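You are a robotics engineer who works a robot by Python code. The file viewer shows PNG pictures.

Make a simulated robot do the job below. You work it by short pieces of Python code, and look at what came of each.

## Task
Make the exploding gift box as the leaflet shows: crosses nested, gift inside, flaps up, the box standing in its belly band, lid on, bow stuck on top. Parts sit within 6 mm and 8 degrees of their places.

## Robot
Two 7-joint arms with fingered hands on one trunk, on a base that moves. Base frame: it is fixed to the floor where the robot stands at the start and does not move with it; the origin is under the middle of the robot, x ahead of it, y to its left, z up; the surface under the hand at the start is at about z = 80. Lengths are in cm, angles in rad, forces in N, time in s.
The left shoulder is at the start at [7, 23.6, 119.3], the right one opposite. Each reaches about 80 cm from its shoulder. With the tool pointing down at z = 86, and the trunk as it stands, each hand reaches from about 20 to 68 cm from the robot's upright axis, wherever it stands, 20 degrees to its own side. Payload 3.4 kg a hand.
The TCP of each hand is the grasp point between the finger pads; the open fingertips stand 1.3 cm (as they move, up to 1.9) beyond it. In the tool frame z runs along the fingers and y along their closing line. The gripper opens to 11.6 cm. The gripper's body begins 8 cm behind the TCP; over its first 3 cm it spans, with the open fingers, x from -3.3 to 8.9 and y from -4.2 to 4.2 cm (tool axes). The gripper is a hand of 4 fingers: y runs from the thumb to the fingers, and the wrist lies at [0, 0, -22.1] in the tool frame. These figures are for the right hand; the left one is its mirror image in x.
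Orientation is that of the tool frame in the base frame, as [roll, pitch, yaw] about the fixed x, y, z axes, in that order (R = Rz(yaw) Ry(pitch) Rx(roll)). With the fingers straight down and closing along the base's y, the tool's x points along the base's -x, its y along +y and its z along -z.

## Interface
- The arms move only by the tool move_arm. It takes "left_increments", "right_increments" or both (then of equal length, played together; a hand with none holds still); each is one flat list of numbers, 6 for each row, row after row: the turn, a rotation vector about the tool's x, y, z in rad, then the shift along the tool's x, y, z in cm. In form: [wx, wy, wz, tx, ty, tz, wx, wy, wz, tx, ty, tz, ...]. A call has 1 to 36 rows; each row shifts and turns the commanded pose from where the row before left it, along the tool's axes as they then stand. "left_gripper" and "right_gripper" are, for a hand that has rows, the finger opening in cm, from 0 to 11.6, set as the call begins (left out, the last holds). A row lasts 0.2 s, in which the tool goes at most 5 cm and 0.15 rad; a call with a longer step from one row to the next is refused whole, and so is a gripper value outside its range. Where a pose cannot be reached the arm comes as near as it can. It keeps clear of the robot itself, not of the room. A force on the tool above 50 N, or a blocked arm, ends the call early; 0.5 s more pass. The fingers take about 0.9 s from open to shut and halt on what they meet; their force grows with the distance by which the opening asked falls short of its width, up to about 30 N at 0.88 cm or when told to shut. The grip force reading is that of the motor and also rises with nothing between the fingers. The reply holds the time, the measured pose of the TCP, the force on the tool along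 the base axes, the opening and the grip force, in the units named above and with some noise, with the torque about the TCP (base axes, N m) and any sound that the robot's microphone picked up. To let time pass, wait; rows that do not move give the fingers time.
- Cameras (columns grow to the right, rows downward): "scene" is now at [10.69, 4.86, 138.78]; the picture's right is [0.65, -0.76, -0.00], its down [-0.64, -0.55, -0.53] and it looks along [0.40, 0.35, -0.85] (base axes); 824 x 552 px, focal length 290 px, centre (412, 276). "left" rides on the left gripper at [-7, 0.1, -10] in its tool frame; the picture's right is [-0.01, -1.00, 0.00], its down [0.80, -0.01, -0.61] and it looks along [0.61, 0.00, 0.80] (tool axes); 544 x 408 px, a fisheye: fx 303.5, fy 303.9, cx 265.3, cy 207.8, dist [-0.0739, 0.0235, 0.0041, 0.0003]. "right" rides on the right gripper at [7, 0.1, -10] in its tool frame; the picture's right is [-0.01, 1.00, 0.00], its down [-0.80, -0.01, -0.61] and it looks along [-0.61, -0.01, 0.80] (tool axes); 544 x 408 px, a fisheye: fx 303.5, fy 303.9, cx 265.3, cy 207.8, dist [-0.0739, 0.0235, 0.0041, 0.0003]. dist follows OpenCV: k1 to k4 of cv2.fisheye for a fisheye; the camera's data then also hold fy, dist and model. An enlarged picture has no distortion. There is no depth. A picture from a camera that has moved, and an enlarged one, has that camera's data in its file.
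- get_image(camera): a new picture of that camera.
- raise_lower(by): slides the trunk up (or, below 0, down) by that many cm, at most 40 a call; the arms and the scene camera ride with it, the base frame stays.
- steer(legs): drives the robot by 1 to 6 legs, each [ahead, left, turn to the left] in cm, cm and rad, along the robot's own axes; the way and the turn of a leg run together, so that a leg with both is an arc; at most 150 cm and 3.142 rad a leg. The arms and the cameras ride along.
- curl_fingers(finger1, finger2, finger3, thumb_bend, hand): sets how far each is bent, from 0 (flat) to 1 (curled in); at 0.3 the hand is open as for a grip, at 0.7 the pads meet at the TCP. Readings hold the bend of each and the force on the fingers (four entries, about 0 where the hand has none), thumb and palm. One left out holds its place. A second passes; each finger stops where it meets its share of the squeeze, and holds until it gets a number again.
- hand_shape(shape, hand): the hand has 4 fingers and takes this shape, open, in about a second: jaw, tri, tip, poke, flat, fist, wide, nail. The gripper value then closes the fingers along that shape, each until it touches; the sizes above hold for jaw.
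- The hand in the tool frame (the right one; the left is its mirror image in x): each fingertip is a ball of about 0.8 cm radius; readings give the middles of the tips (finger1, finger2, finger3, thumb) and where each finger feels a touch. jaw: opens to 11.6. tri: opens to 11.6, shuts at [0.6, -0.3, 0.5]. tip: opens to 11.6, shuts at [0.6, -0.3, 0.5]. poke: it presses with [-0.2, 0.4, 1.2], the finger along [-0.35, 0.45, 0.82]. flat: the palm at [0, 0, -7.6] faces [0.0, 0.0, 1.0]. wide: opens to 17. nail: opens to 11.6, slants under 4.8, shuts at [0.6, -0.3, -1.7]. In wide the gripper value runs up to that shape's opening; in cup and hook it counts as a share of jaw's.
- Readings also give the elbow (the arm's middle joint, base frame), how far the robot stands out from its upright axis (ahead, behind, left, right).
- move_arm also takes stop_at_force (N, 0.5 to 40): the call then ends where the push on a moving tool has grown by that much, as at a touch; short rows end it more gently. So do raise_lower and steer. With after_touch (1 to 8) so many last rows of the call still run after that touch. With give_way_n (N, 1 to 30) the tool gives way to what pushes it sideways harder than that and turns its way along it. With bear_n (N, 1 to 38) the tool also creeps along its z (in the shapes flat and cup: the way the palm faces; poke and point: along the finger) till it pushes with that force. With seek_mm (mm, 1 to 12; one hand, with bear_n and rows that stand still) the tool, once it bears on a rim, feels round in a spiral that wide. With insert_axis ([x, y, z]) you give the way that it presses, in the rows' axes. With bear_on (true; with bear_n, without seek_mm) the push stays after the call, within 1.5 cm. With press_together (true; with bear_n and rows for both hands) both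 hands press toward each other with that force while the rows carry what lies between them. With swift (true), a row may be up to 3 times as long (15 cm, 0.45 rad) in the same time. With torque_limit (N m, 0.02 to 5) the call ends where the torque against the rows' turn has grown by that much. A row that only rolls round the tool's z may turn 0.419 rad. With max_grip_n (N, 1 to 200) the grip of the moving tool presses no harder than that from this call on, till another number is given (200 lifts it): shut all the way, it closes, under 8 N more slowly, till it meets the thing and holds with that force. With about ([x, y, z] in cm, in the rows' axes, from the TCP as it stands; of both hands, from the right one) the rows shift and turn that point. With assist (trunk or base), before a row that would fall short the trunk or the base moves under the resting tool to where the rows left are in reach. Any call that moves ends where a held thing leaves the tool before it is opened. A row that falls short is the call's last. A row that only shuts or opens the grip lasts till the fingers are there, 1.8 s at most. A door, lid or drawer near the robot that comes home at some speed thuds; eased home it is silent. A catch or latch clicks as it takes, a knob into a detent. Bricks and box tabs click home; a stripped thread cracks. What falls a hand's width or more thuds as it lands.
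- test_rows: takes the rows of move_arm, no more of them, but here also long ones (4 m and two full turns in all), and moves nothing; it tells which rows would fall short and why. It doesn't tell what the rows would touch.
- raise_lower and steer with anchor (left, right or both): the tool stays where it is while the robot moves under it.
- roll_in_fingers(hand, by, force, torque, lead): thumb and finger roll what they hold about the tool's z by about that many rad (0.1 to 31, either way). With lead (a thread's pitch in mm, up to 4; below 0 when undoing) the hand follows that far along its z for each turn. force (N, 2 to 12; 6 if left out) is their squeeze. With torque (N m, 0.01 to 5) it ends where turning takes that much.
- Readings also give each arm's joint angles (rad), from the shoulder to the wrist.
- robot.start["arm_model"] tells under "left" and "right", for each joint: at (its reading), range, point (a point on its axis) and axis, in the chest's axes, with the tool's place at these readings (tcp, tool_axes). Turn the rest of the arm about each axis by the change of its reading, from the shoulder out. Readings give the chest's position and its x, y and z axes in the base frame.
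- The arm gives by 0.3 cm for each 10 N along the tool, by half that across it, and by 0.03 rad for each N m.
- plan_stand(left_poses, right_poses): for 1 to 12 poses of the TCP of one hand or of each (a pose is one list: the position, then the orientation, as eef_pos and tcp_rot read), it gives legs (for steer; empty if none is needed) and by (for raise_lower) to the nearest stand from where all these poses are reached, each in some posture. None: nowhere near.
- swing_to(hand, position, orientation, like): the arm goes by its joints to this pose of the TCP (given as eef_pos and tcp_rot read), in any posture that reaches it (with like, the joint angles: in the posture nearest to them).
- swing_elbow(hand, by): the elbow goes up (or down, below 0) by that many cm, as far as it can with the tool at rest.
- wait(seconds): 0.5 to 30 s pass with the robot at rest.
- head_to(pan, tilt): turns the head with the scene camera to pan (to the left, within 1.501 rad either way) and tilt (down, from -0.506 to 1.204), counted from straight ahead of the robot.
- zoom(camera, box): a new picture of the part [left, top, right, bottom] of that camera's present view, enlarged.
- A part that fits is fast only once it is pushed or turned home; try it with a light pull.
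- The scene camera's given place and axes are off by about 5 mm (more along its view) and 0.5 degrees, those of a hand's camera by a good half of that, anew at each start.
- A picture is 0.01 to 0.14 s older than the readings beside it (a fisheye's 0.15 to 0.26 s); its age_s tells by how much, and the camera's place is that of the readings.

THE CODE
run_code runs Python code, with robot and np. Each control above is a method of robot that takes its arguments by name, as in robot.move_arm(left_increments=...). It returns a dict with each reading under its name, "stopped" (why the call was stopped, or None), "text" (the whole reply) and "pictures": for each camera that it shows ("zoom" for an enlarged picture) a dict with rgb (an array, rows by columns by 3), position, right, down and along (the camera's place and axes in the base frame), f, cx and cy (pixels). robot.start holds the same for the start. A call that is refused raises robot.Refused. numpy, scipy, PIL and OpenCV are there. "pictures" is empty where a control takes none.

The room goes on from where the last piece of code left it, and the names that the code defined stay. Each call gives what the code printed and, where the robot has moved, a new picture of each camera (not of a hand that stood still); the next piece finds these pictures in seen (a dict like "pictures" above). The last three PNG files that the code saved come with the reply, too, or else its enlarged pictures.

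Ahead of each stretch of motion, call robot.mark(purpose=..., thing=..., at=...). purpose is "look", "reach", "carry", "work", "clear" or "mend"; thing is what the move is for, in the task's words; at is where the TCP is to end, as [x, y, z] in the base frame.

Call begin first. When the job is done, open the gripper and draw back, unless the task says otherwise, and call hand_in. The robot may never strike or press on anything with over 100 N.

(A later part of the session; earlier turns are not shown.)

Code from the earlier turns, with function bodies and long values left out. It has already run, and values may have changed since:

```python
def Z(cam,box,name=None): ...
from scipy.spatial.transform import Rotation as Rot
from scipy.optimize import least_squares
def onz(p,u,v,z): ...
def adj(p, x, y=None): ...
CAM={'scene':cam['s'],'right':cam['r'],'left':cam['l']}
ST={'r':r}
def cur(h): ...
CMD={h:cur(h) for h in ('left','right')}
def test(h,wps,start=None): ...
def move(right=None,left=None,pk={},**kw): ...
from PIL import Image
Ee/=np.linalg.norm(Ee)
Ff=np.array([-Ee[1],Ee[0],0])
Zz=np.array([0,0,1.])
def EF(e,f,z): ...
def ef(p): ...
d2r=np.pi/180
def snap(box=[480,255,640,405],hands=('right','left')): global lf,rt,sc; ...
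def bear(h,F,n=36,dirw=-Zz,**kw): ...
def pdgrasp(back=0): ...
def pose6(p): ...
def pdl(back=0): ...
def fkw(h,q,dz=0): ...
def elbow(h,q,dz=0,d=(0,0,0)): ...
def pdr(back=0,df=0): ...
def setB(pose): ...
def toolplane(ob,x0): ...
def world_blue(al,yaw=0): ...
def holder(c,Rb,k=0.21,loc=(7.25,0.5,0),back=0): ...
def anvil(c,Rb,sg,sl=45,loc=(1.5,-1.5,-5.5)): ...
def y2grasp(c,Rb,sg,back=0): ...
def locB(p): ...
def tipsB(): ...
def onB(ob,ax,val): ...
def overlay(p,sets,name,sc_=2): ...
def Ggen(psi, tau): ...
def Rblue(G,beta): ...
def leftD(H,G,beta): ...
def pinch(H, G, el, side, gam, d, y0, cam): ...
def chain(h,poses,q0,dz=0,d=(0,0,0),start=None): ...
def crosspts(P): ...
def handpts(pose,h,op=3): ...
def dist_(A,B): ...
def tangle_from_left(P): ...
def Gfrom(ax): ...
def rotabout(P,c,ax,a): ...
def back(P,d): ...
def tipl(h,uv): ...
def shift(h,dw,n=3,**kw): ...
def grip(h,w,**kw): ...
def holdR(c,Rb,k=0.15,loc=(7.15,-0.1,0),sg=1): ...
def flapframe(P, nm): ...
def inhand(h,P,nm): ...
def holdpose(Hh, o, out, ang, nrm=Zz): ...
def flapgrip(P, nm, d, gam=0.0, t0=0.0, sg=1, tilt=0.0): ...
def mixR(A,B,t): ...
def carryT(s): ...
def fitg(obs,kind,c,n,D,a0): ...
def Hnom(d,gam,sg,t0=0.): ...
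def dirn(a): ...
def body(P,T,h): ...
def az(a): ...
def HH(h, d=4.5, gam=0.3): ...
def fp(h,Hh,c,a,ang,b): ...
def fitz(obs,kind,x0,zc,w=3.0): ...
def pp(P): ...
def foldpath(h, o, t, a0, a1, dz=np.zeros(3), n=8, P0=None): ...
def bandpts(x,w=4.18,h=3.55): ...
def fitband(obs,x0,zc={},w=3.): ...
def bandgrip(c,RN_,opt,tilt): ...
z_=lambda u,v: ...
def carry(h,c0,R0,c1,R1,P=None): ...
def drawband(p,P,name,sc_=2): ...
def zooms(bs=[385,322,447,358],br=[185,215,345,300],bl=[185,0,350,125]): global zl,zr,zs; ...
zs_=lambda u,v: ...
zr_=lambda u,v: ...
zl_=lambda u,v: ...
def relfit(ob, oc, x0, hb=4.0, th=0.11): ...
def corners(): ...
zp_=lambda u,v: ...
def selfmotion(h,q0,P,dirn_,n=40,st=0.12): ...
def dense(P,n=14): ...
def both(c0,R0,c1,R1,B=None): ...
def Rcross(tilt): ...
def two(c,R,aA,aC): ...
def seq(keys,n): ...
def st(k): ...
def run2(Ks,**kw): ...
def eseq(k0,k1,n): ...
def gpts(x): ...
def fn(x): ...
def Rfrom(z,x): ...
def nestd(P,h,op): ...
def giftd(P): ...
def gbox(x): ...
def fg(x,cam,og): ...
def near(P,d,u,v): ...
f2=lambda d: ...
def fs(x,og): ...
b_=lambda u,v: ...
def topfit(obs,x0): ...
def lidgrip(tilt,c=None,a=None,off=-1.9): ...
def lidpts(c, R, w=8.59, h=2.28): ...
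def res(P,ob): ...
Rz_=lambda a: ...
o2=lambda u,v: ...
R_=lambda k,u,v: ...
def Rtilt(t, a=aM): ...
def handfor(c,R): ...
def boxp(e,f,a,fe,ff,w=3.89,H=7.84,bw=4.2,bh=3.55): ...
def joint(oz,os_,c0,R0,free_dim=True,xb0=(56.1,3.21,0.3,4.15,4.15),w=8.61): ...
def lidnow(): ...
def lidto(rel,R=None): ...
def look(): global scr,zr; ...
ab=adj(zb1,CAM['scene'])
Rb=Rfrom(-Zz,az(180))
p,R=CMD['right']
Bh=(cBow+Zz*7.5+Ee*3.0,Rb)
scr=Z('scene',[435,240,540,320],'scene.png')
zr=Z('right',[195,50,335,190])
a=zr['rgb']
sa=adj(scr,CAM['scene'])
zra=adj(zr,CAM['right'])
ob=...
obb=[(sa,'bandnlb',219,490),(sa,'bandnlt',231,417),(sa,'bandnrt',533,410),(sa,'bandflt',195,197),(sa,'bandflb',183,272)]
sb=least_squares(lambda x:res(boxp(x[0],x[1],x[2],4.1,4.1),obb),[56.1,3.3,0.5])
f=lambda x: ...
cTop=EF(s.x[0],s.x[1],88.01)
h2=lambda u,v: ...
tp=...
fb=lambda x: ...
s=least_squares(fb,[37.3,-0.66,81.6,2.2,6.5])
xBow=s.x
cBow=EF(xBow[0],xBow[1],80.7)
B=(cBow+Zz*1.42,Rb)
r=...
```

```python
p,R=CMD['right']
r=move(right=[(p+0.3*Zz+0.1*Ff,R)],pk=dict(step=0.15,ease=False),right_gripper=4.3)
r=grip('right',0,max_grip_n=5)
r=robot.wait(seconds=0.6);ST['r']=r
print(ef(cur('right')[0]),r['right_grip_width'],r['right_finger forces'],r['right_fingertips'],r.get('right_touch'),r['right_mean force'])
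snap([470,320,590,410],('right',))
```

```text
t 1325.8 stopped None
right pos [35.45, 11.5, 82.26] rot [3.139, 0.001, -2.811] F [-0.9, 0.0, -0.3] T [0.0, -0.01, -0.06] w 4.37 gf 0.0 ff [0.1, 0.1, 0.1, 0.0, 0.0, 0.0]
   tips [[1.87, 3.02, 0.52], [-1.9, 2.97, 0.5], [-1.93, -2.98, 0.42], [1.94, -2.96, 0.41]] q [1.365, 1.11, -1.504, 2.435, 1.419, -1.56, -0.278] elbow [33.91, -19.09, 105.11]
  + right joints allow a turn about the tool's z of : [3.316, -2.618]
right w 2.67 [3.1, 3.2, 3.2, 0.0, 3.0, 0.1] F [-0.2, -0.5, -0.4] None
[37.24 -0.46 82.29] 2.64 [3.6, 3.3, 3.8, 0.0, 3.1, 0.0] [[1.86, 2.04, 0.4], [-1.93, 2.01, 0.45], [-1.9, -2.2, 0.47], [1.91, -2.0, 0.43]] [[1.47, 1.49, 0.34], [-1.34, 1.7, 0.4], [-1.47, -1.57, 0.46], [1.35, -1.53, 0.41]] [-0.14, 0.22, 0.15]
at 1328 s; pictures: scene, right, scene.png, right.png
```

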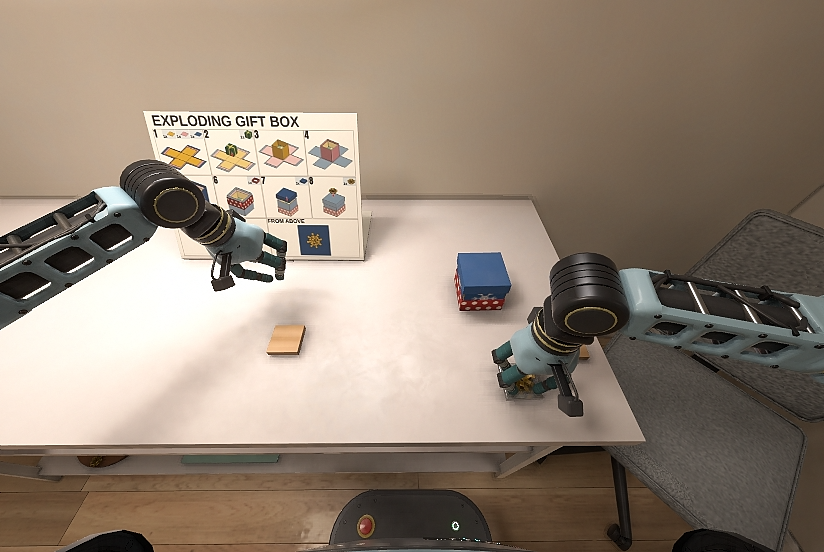

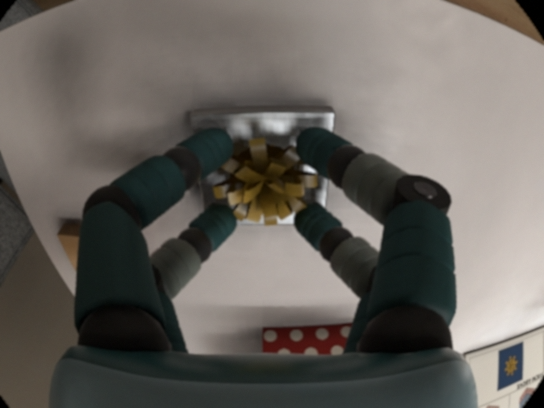

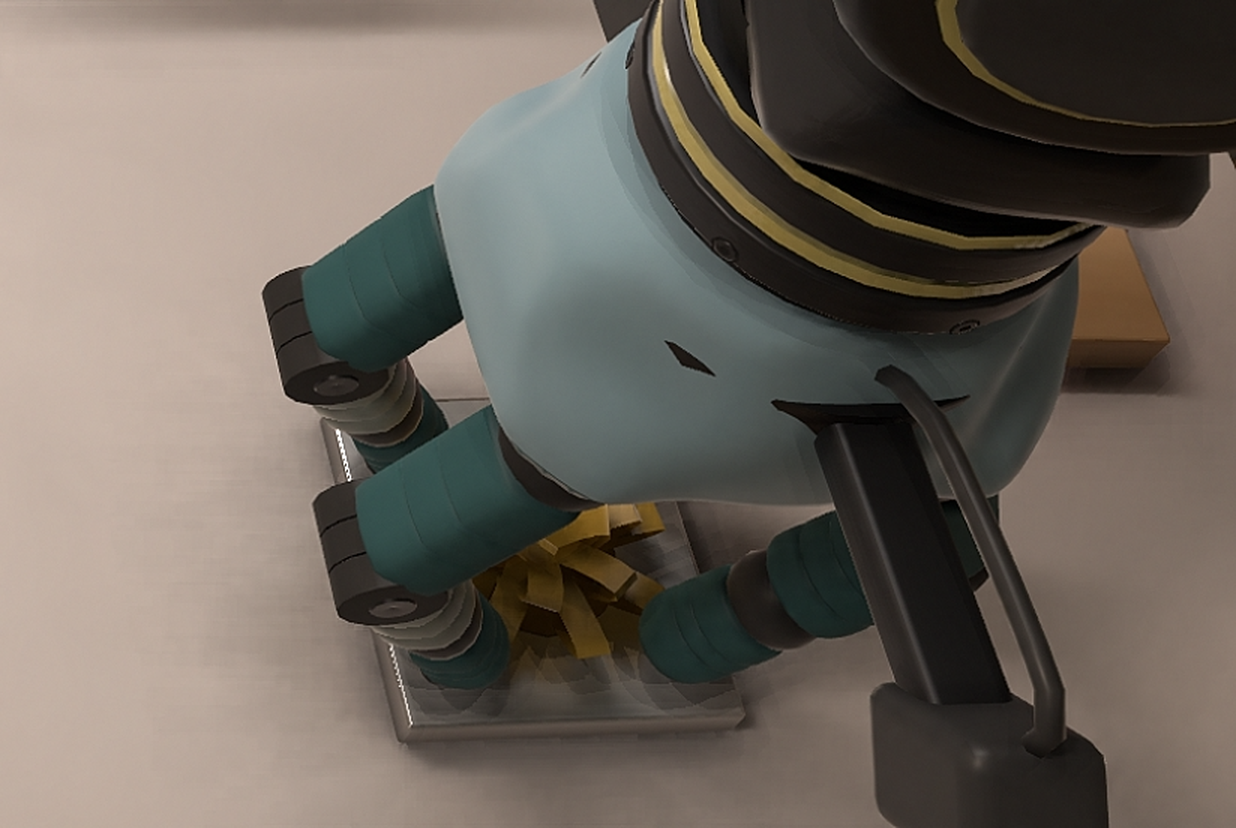

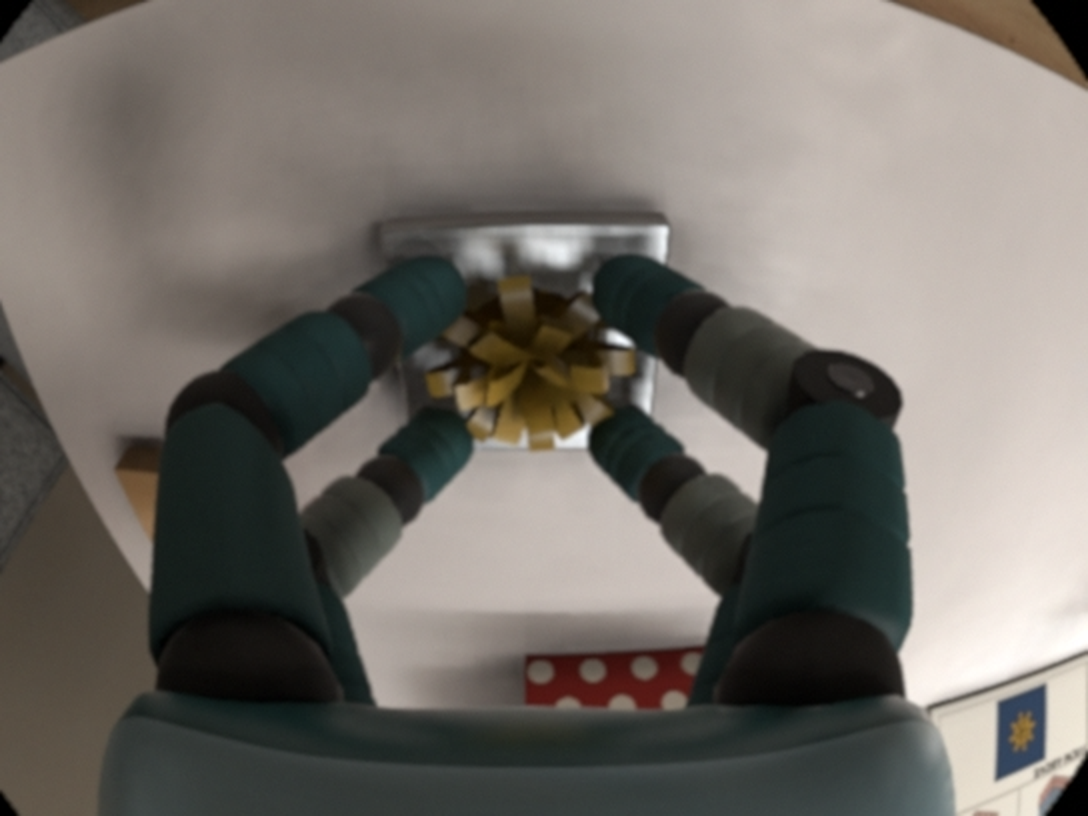

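```python
p,R=CMD['right'];Rp=Rot.from_rotvec(Zz*3*d2r).as_matrix()@R
Pb=(cTop+Zz*1.57,Rp)
robot.mark(purpose='carry',thing='bow',at=[float(v) for v in Pb[0]])
r=move(right=[(p+1.2*Zz,R)],pk=dict(step=0.5,ease=False),stop_at_force=6,max_grip_n=8,right_gripper=0)
print(r['right_finger forces'],r['right_grip_width'])
if not r['stopped'] and r['right_grip_width']>2:
    r=move(right=[(p+9*Zz+3*Ee,R),(Pb[0]+Zz*3.6-Ee*5,Rp),(Pb[0]+Zz*1.2,Rp)],pk=dict(step=2.2,blend=2.2))
r=robot.wait(seconds=0.6);ST['r']=r;print(r['right_mean force'])
snap([435,230,540,315],('right',))
```

```text
t 1329.2 stopped None
right pos [35.44, 11.47, 83.52] rot [3.139, 0.003, -2.811] F [-0.1, 0.8, -0.6] T [-0.03, 0.02, -0.03] w 2.57 gf 7.6 ff [6.5, 6.9, 7.2, 0.1, 7.3, 0.0]
   tips [[1.92, 1.91, 0.46], [-1.95, 2.0, 0.49], [-1.81, -1.98, 0.45], [1.96, -1.94, 0.41]] q [1.389, 1.112, -1.475, 2.442, 1.463, -1.585, -0.274] elbow [33.95, -18.9, 105.48]
  + right_touch : [[1.48, 1.47, 0.38], [-1.39, 1.57, 0.44], [-1.46, -1.51, 0.34], [1.49, -1.52, 0.4]]
  + right joints allow a turn about the tool's z of : [3.142, -2.618]
[6.5, 6.9, 7.2, 0.1, 7.3, 0.0] 2.57
t 1332.4 stopped None
right pos [51.83, 21.3, 90.59] rot [-3.14, 0.001, -2.762] F [0.4, -0.6, -0.5] T [-0.02, -0.02, 0.01] w 2.56 gf 7.9 ff [7.6, 7.4, 7.8, 0.0, 7.6, 0.1]
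   tips [[1.92, 1.91, 0.46], [-1.95, 2.0, 0.49], [-1.81, -1.98, 0.45], [1.96, -1.94, 0.41]] q [1.588, 0.607, -1.436, 1.583, 1.583, -1.714, -0.67] elbow [40.38, -6.73, 108.55]
  + right_touch : [[1.48, 1.5, 0.4], [-1.56, 1.53, 0.48], [-1.51, -1.54, 0.44], [1.46, -1.47, 0.37]]
  + right joints allow a turn about the tool's z of : [3.665, -2.269]
[0.04, -0.18, -0.22]
at 1333 s; pictures: scene, right, scene.png, right.png
```

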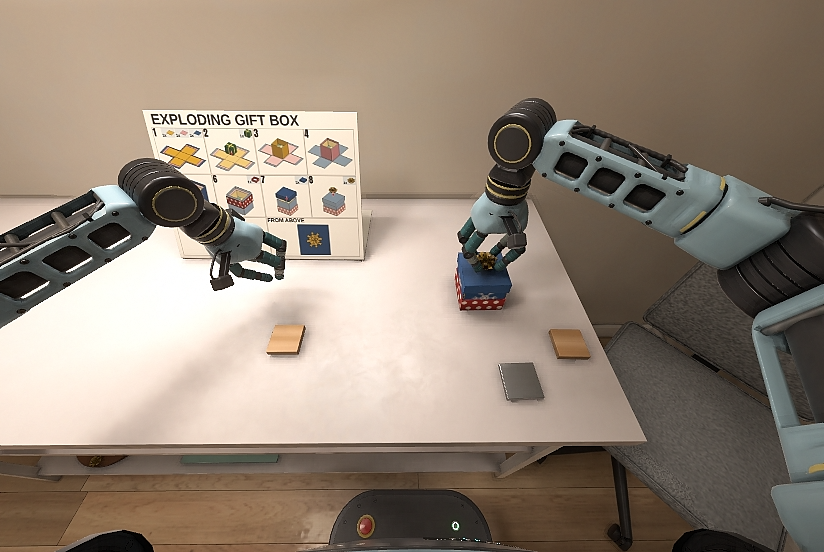

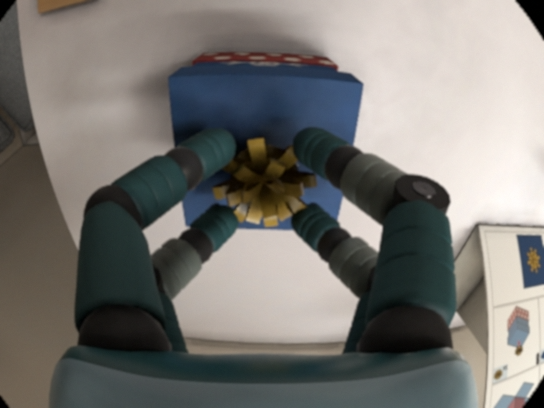

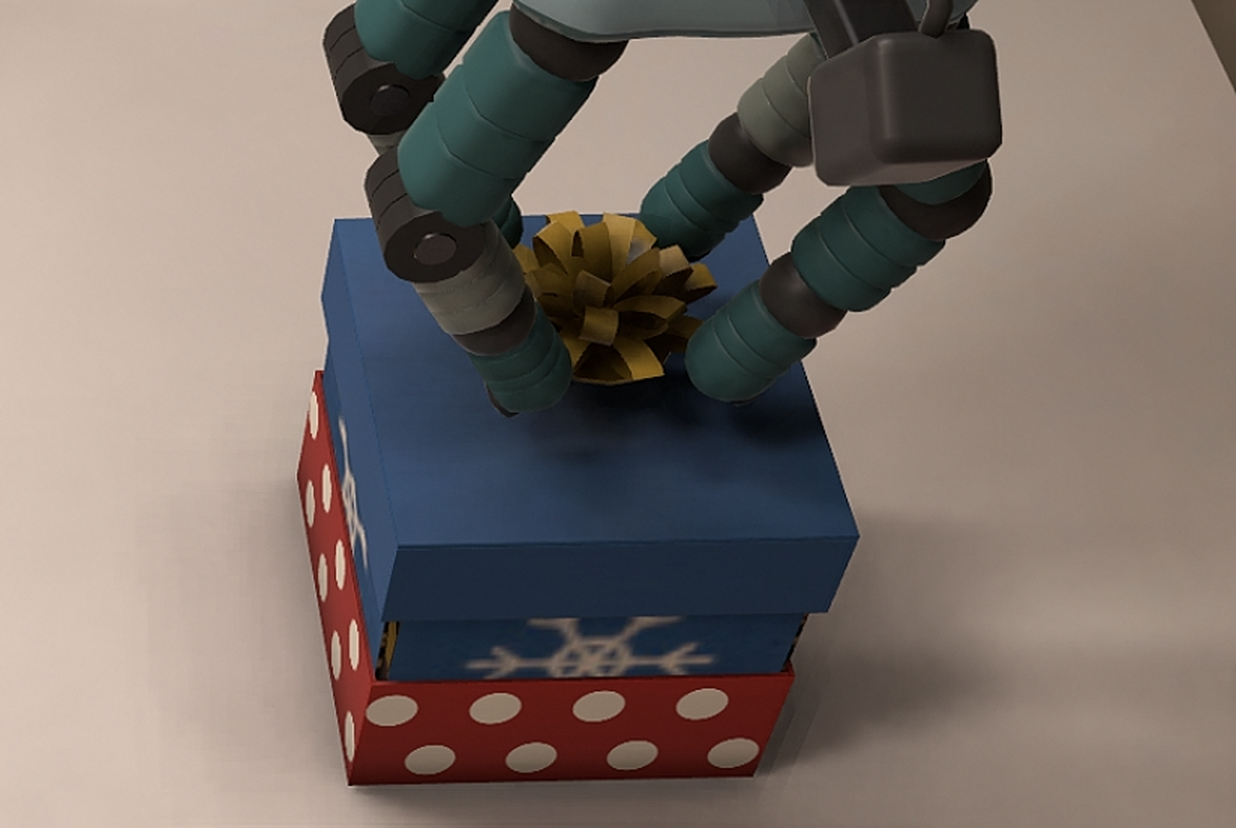

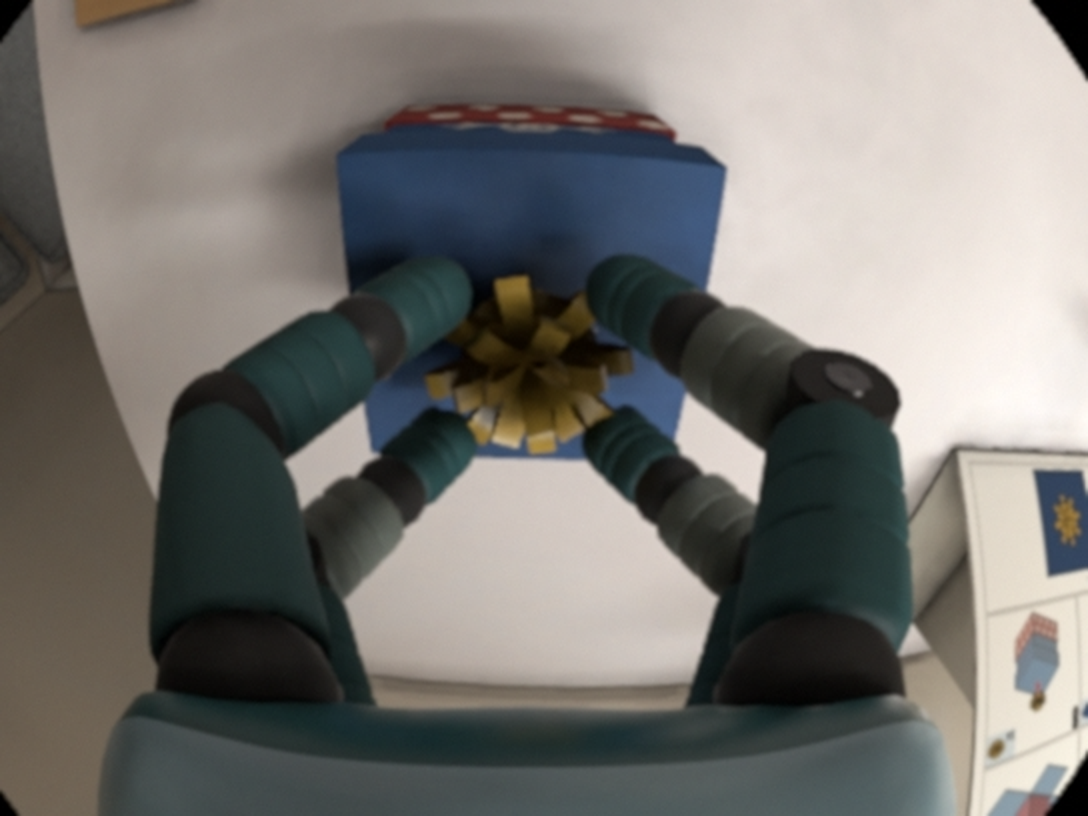

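```python
ob=[R_('nrt',337,154),R_('nlt',726,167),R_('frt',372,450),R_('nrb',361,136),R_('nlb',699,147)]
s=least_squares(lambda x:res(lidpts(EF(*x[:3]),Rz_(x[3]),8.62,2.29),ob),[56.1,3.4,85.7,0.5]);print('lid',s.x.round(2),np.abs(s.fun).max().round(2));xl_=s.x
tpb=[R_(4,511,277),R_(6,427,387),R_(2,633,361),R_(0,543,453)]
p,R=cur('right')
s=least_squares(lambda x:res({k:EF(*x[:3])+2.21*az(x[3]+45*k) for k in (0,2,4,6)},tpb),[56.1,3.4,90.1,11]);print('bow',s.x.round(2),np.abs(s.fun).max().round(2),'tcp',ef(p).round(2));xb_=s.x
```

```text
lid [56.13  3.34 85.6   0.43] 0.05
bow [56.02  3.43 90.26 11.12] 0.02 tcp [55.92  3.58 90.59]
at 1333 s; pictures: none, as the robot has not moved
```

```python
p,R=CMD['right'];d=0.11*Ee-0.09*Ff
robot.mark(purpose='work',thing='bow',at=[float(v) for v in cTop+1.55*Zz])
r=move(right=[(p+d-0.5*Zz,R),(p+d-1.7*Zz,R)],pk=dict(step=0.2,blend=0.1,ease=False),stop_at_force=3.0)
print(ef(cur('right')[0]))
r=bear('right',10,n=12)
print(r['text'][-400:])
snap([435,230,540,315],('right',))
```

```text
t 1335.5 stopped stopped in row 9 (right hand): the force on the tool changed by as much as was asked; the commanded pose now lies on the row's line, as far along as the tool got
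right pos [52.14, 21.23, 89.36] rot [-3.14, 0.004, -2.765] F [0.1, 0.9, 2.3] T [-0.02, -0.01, 0.0] w 2.51 gf 8.6 ff [8.2, 7.9, 8.4, 0.0, 7.9, 0.0]
   tips [[1.92, 1.91, 0.46], [-1.95, 2.0, 0.49], [-1.81, -1.98, 0.45], [1.96, -1.94, 0.41]] q [1.564, 0.611, -1.443, 1.581, 1.56, -1.691, -0.677] elbow [40.3, -6.73, 107.86]
  + right_touch : [[1.44, 1.5, 0.4], [-1.57, 1.54, 0.43], [-1.49, -1.63, 0.39], [1.55, -1.59, 0.38]]
  + right joints allow a turn about the tool's z of : [3.665, -2.269]
  + stopped in row 9 (right hand) : the force on the tool changed by as much as was asked; the commanded pose now lies on the row's line, as far along as the tool got
[56.19  3.42 89.36]
t 1338.2 None ef [56.15  3.43 89.33] F [0.56, 0.01, 8.7] ff [9.7, 8.9, 9.3, 0.1, 8.5, 0.0] otherF [-0.2, -0.09, -0.15]
557, -1.689, -0.679]
right_elbow: [40.31, -6.94, 107.64]
right joints allow a turn about the tool's z of: [3.665, -2.269]
trunk travel left (down, up): [-58.4, 35.6]
robot x, y, heading: [-0.93, 19.21, 0.302]
stands out: [55.6, 26.3, 55.0, 43.7]
chest position: [-0.2, 19.46, 107.77]
chest axes: [[0.9549, 0.297, -0.0019], [-0.297, 0.9549, -0.0009], [0.0015, 0.0015, 1.0]]
head pan, tilt: [0.0, 0.85]
at 1338 s; pictures: scene, right, scene.png, right.png
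```

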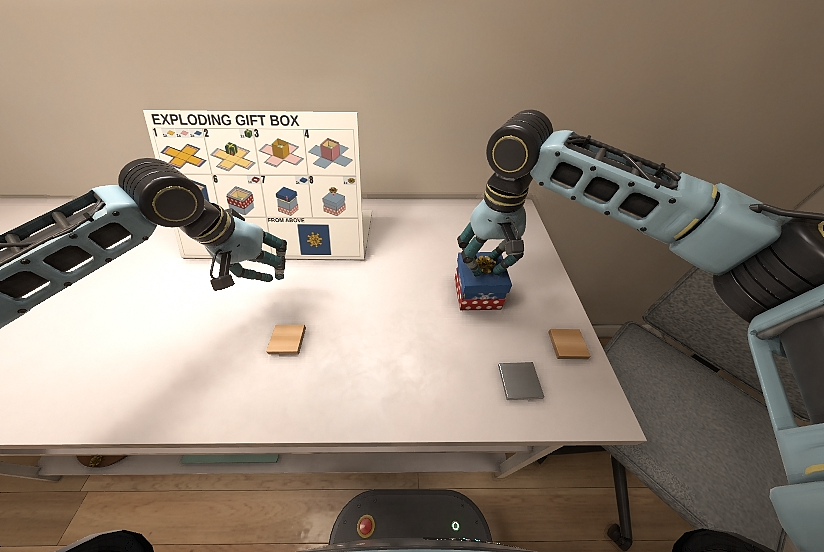

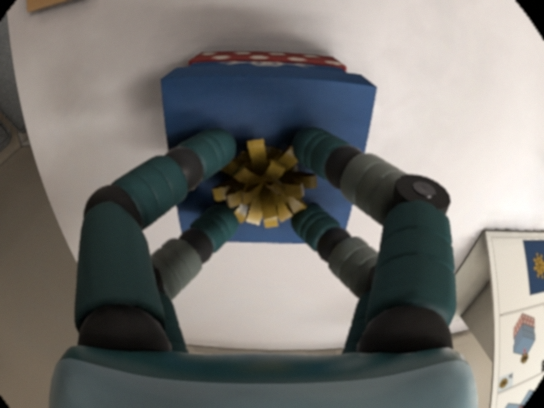

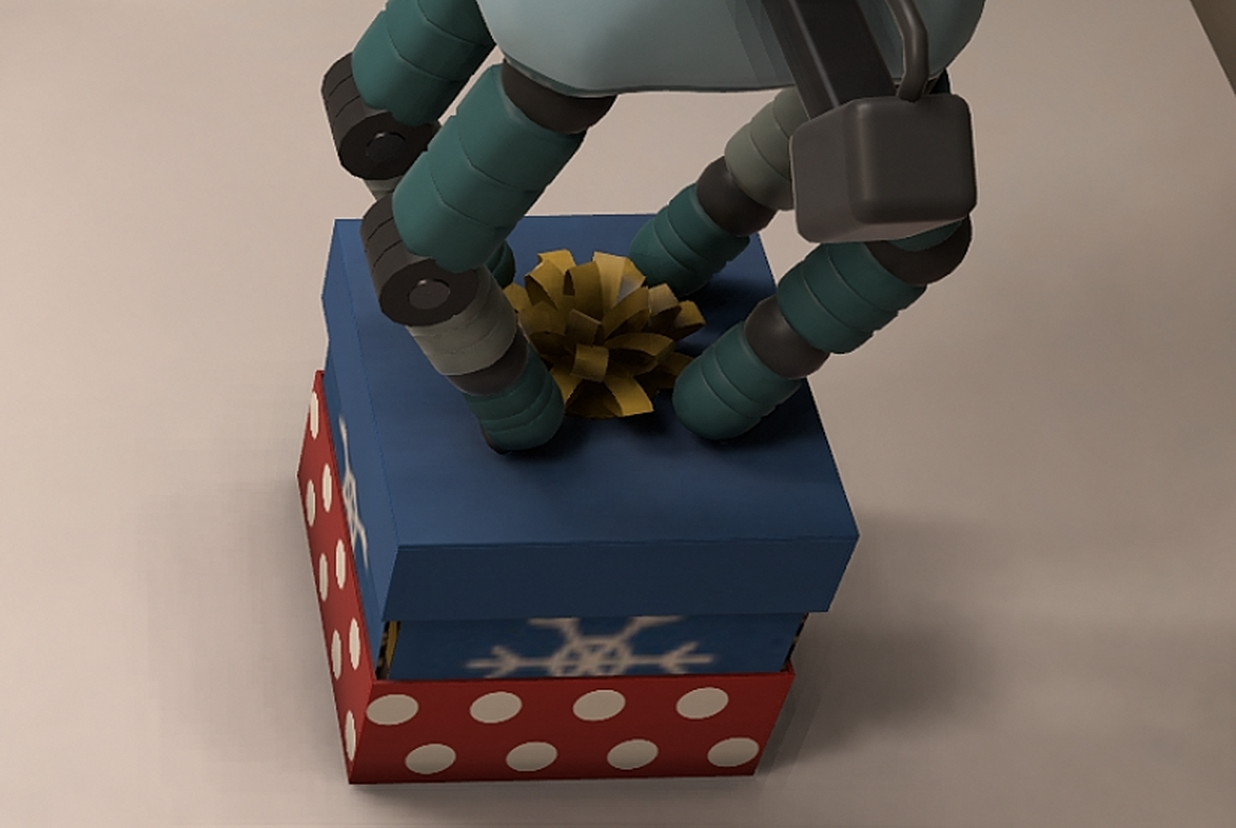

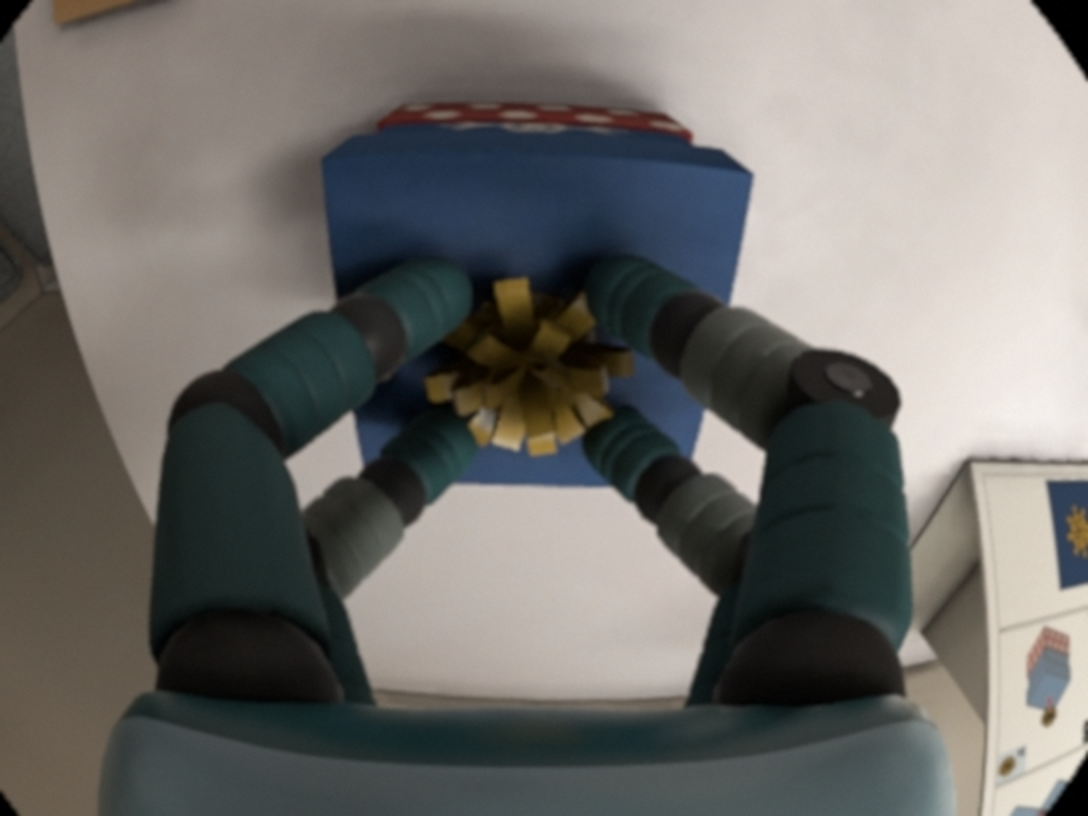

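```python
r=robot.wait(seconds=0.5);ST['r']=r;Fz=r['right_mean force'][2];print(r['right_mean force'],ef(cur('right')[0]),r['right_touch'])
A0=robot.zoom(camera='scene',box=[435,230,540,315])['pictures']['zoom']['rgb'].copy();A1=robot.get_image(camera='right')['pictures']['right']['rgb'].copy()
up=0.03*max(Fz,0)*0.8+0.27
p,R=CMD['right']
r=move(right=[(p+up*Zz,R)],pk=dict(step=0.12,ease=False),stop_at_force=max(Fz,0)+3)
r=robot.wait(seconds=0.6);ST['r']=r;print(up,r['right_mean force'],ef(cur('right')[0]))
snap([435,230,540,315],('right',))
```

```text
[0.78, 0.32, 10.85] [56.14  3.43 89.33] [[1.5, 1.47, 0.53], [-1.46, 1.61, 0.55], [-1.48, -1.54, 0.41], [1.54, -1.53, 0.49]]
t 1339.8 stopped None
right pos [52.19, 21.11, 89.29] rot [-3.14, 0.002, -2.765] F [0.6, 0.4, 2.0] T [-0.01, 0.0, -0.01] w 2.54 gf 8.3 ff [8.7, 8.1, 8.8, 0.0, 8.1, 0.0]
   tips [[1.92, 1.91, 0.46], [-1.89, 2.07, 0.37], [-1.81, -1.98, 0.45], [1.96, -1.94, 0.41]] q [1.56, 0.611, -1.44, 1.583, 1.559, -1.695, -0.677] elbow [40.31, -6.94, 107.64]
  + right_touch : [[1.51, 1.52, 0.43], [-1.48, 1.55, 0.31], [-1.58, -1.7, 0.45], [1.49, -1.5, 0.37]]
  + right joints allow a turn about the tool's z of : [3.665, -2.269]
0.5304 [-0.23, 0.13, 0.14] [56.2   3.26 89.33]
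at 1340 s; pictures: scene, scene.png, right.png
```

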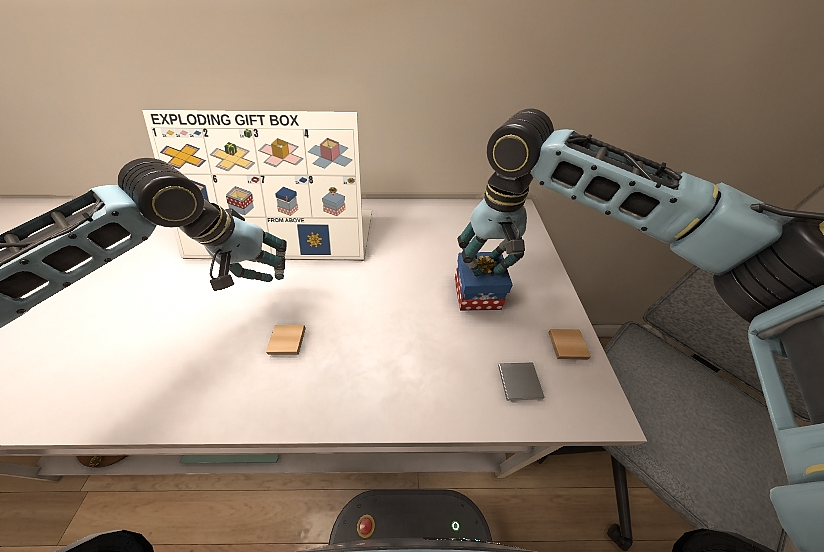

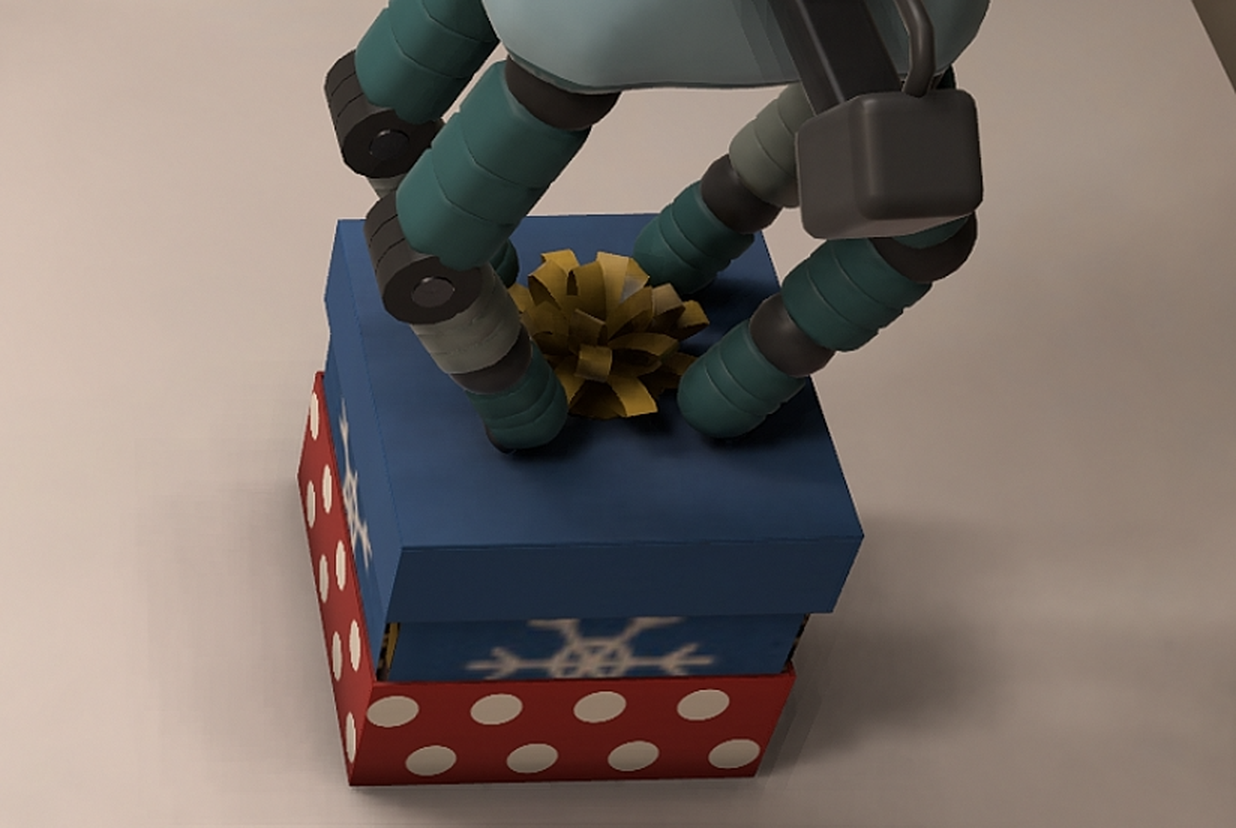

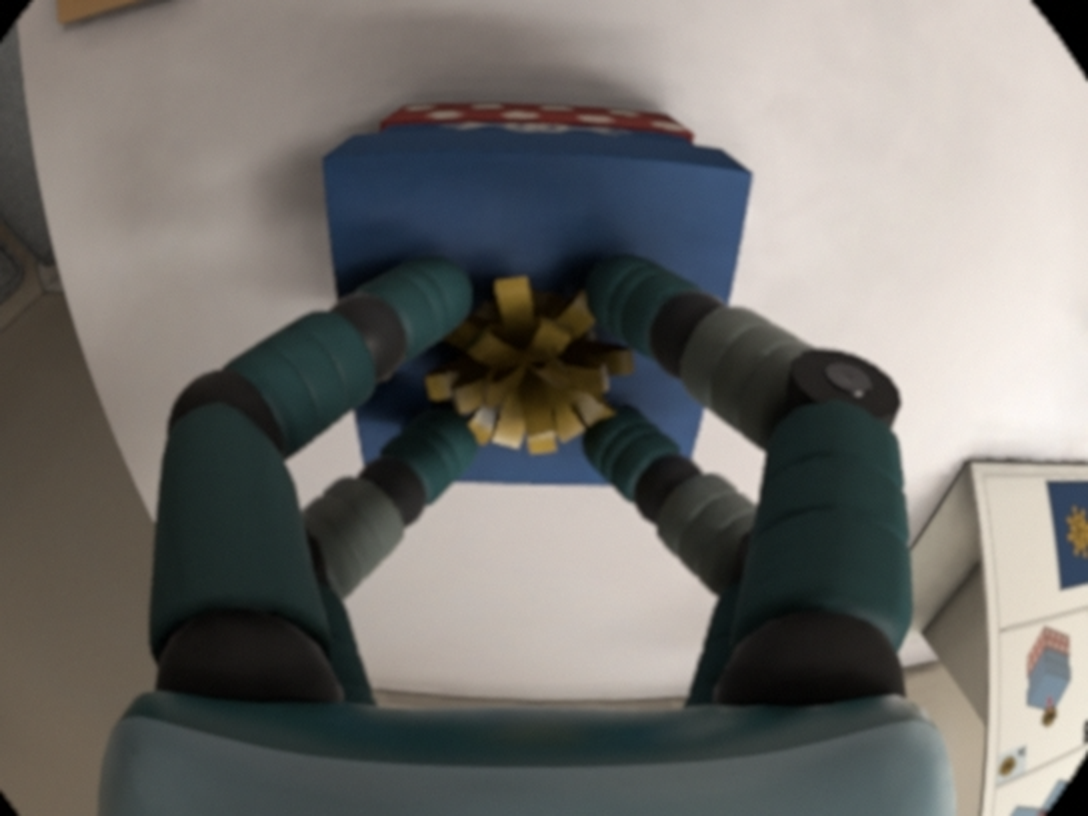

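```python
p,R=CMD['right']
r=move(right=[(p+0.27*Zz,R)],pk=dict(step=0.1,ease=False),stop_at_force=3)
r=robot.wait(seconds=0.6);ST['r']=r;print(r['right_mean force'],ef(cur('right')[0]))
snap([435,230,540,315],('right',))
```

```text
t 1341.5 stopped None
right pos [52.1, 21.17, 89.83] rot [-3.14, 0.004, -2.765] F [1.3, 0.7, 0.7] T [-0.03, 0.02, -0.03] w 2.54 gf 8.1 ff [8.5, 7.7, 8.7, 0.0, 8.0, 0.0]
   tips [[1.92, 1.91, 0.46], [-1.89, 2.07, 0.37], [-1.81, -1.98, 0.45], [1.96, -1.94, 0.41]] q [1.566, 0.609, -1.435, 1.581, 1.562, -1.702, -0.675] elbow [40.04, -6.52, 108.04]
  + right_touch : [[1.49, 1.52, 0.39], [-1.51, 1.66, 0.39], [-1.44, -1.64, 0.34], [1.5, -1.55, 0.39]]
  + right joints allow a turn about the tool's z of : [3.665, -2.269]
[0.08, -0.12, -0.11] [56.14  3.35 89.79]
at 1342 s; pictures: scene, scene.png, right.png
```

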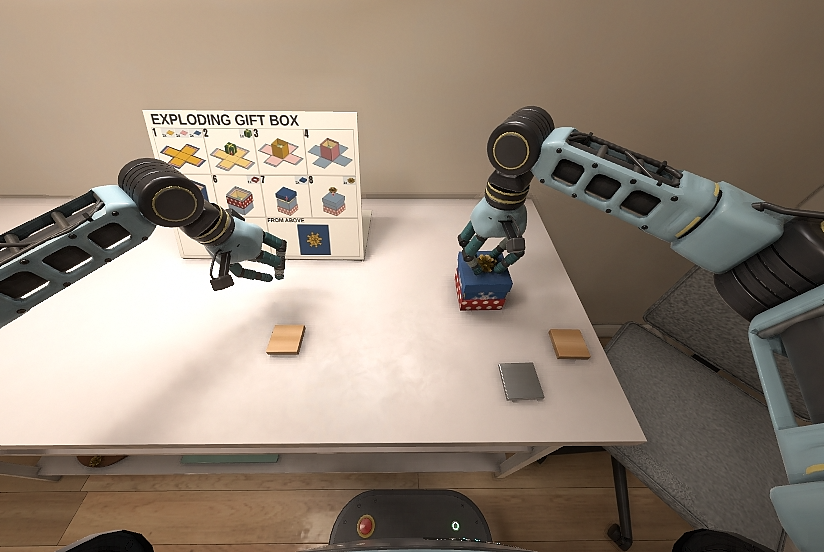

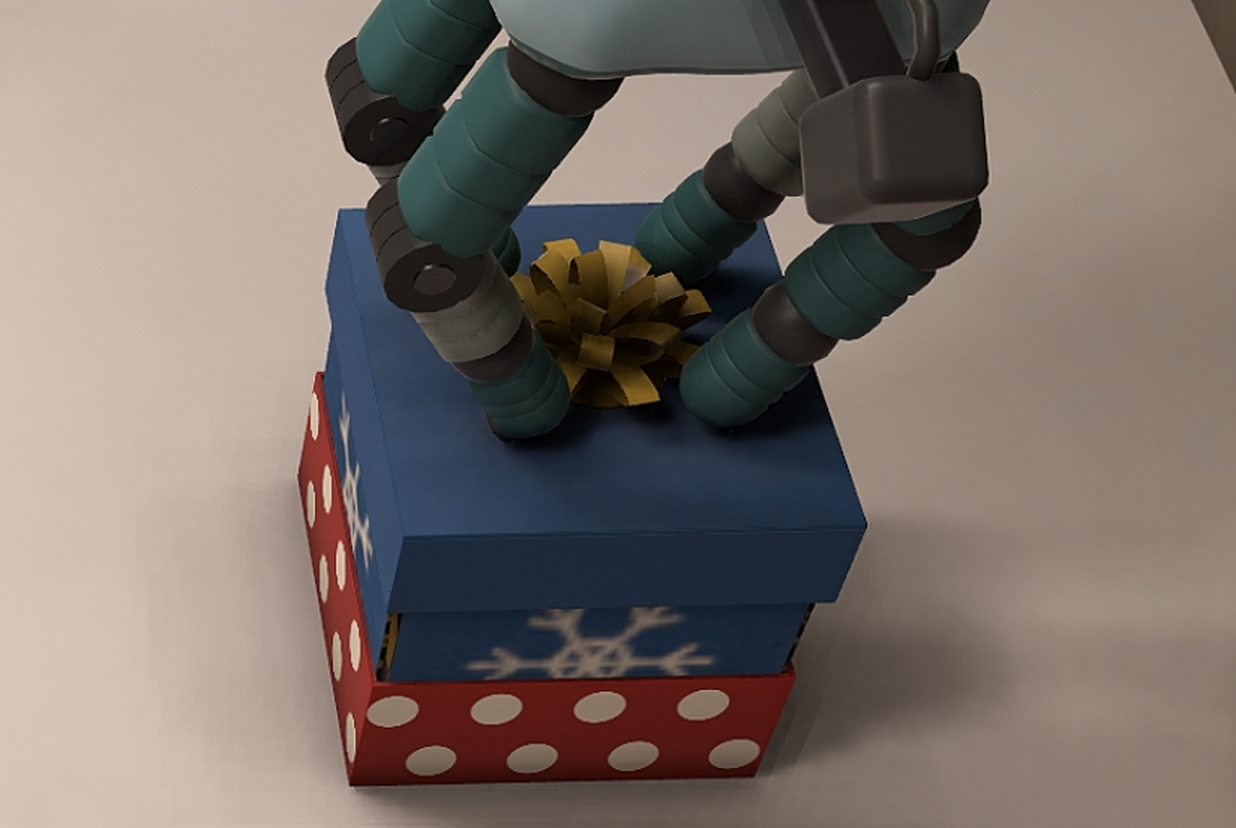

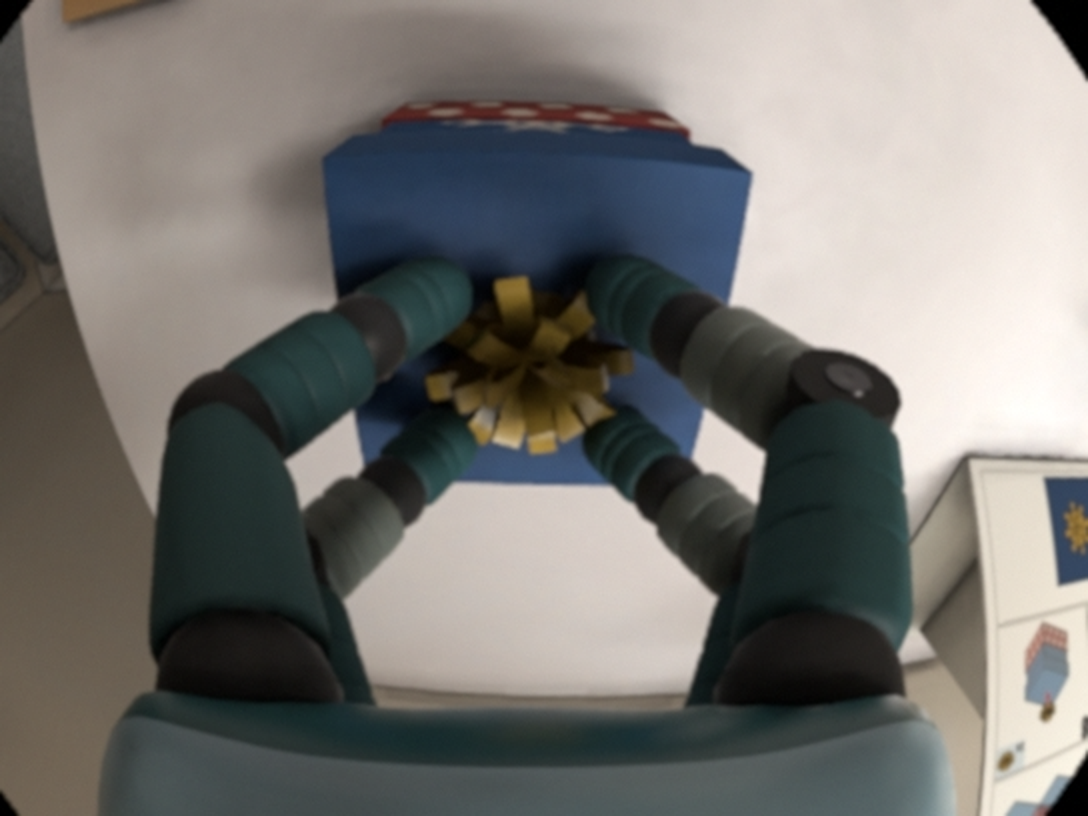

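```python
p,R=CMD['right']
r=move(right=[(p-0.8*Zz+0.04*Ff,R)],pk=dict(step=0.12,ease=False),stop_at_force=5)
print(ef(cur('right')[0]))
p,R=CMD['right']
Pend=(EF(46,-12,102),R)
robot.mark(purpose='clear',thing='gift box',at=[float(v) for v in Pend[0]])
r=grip('right',5.0)
test('right',[(p+5*Zz,R),Pend])
r=move(right=[(p+5.5*Zz,R),Pend],pk=dict(step=2.4,blend=2.0),right_gripper=8.0)
r=robot.wait(seconds=1.5);ST['r']=r
scr=Z('scene',[430,235,540,320],'scene.png')
rt=adj(robot.get_image(camera='right')['pictures']['right'],CAM['right']);Image.fromarray(rt['rgb']).resize((1088,816),Image.LANCZOS).save('right.png')
```

```text
t 1344.0 stopped stopped in row 7 (right hand): the force on the tool changed by as much as was asked; the commanded pose now lies on the row's line, as far along as the tool got
right pos [52.15, 21.3, 89.37] rot [-3.14, 0.004, -2.765] F [-0.8, 0.8, 2.5] T [-0.01, -0.04, 0.05] w 2.58 gf 8.1 ff [9.0, 8.2, 8.6, 0.0, 6.8, 0.0]
   tips [[1.92, 1.91, 0.46], [-1.93, 1.86, 0.4], [-1.81, -1.98, 0.45], [1.96, -1.94, 0.41]] q [1.559, 0.609, -1.436, 1.581, 1.557, -1.695, -0.677] elbow [40.21, -6.89, 107.7]
  + right_touch : [[1.48, 1.6, 0.43], [-1.45, 1.63, 0.38], [-1.62, -1.6, 0.42], [1.54, -1.54, 0.41]]
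  + right joints allow a turn about the tool's z of : [3.665, -2.269]
  + stopped in row 7 (right hand) : the force on the tool changed by as much as was asked; the commanded pose now lies on the row's line, as far along as the tool got
[56.22  3.48 89.37]
right w 3.9 [1.8, 0.1, 0.0, 0.1, 0.1, 0.0] F [0.2, -1.4, 0.3] None
every row is in reach
right fingertips at the last pose, as now bent (base frame): [[44.7, 5.1, 101.5], [48.2, 6.6, 101.5], [50.3, 1.2, 101.5], [46.9, -0.2, 101.5]]
t 1349.0 stopped None
right pos [47.44, 3.36, 101.76] rot [3.141, 0.004, -2.765] F [-0.1, 1.0, -0.1] T [-0.02, -0.04, 0.01] w 7.95 gf 0.0 ff [0.0, 0.0, 0.1, 0.1, 0.0, 0.0]
   tips [[1.88, 4.93, 0.31], [-1.94, 4.77, 0.53], [-1.86, -4.77, 0.48], [1.75, -4.82, 0.44]] q [1.813, 1.166, -1.318, 1.918, 1.836, -1.976, -0.829] elbow [32.65, -20.21, 111.51]
  + right joints allow a turn about the tool's z of : [3.84, -2.094]
at 1350 s; pictures: scene, right, scene.png, right.png
```

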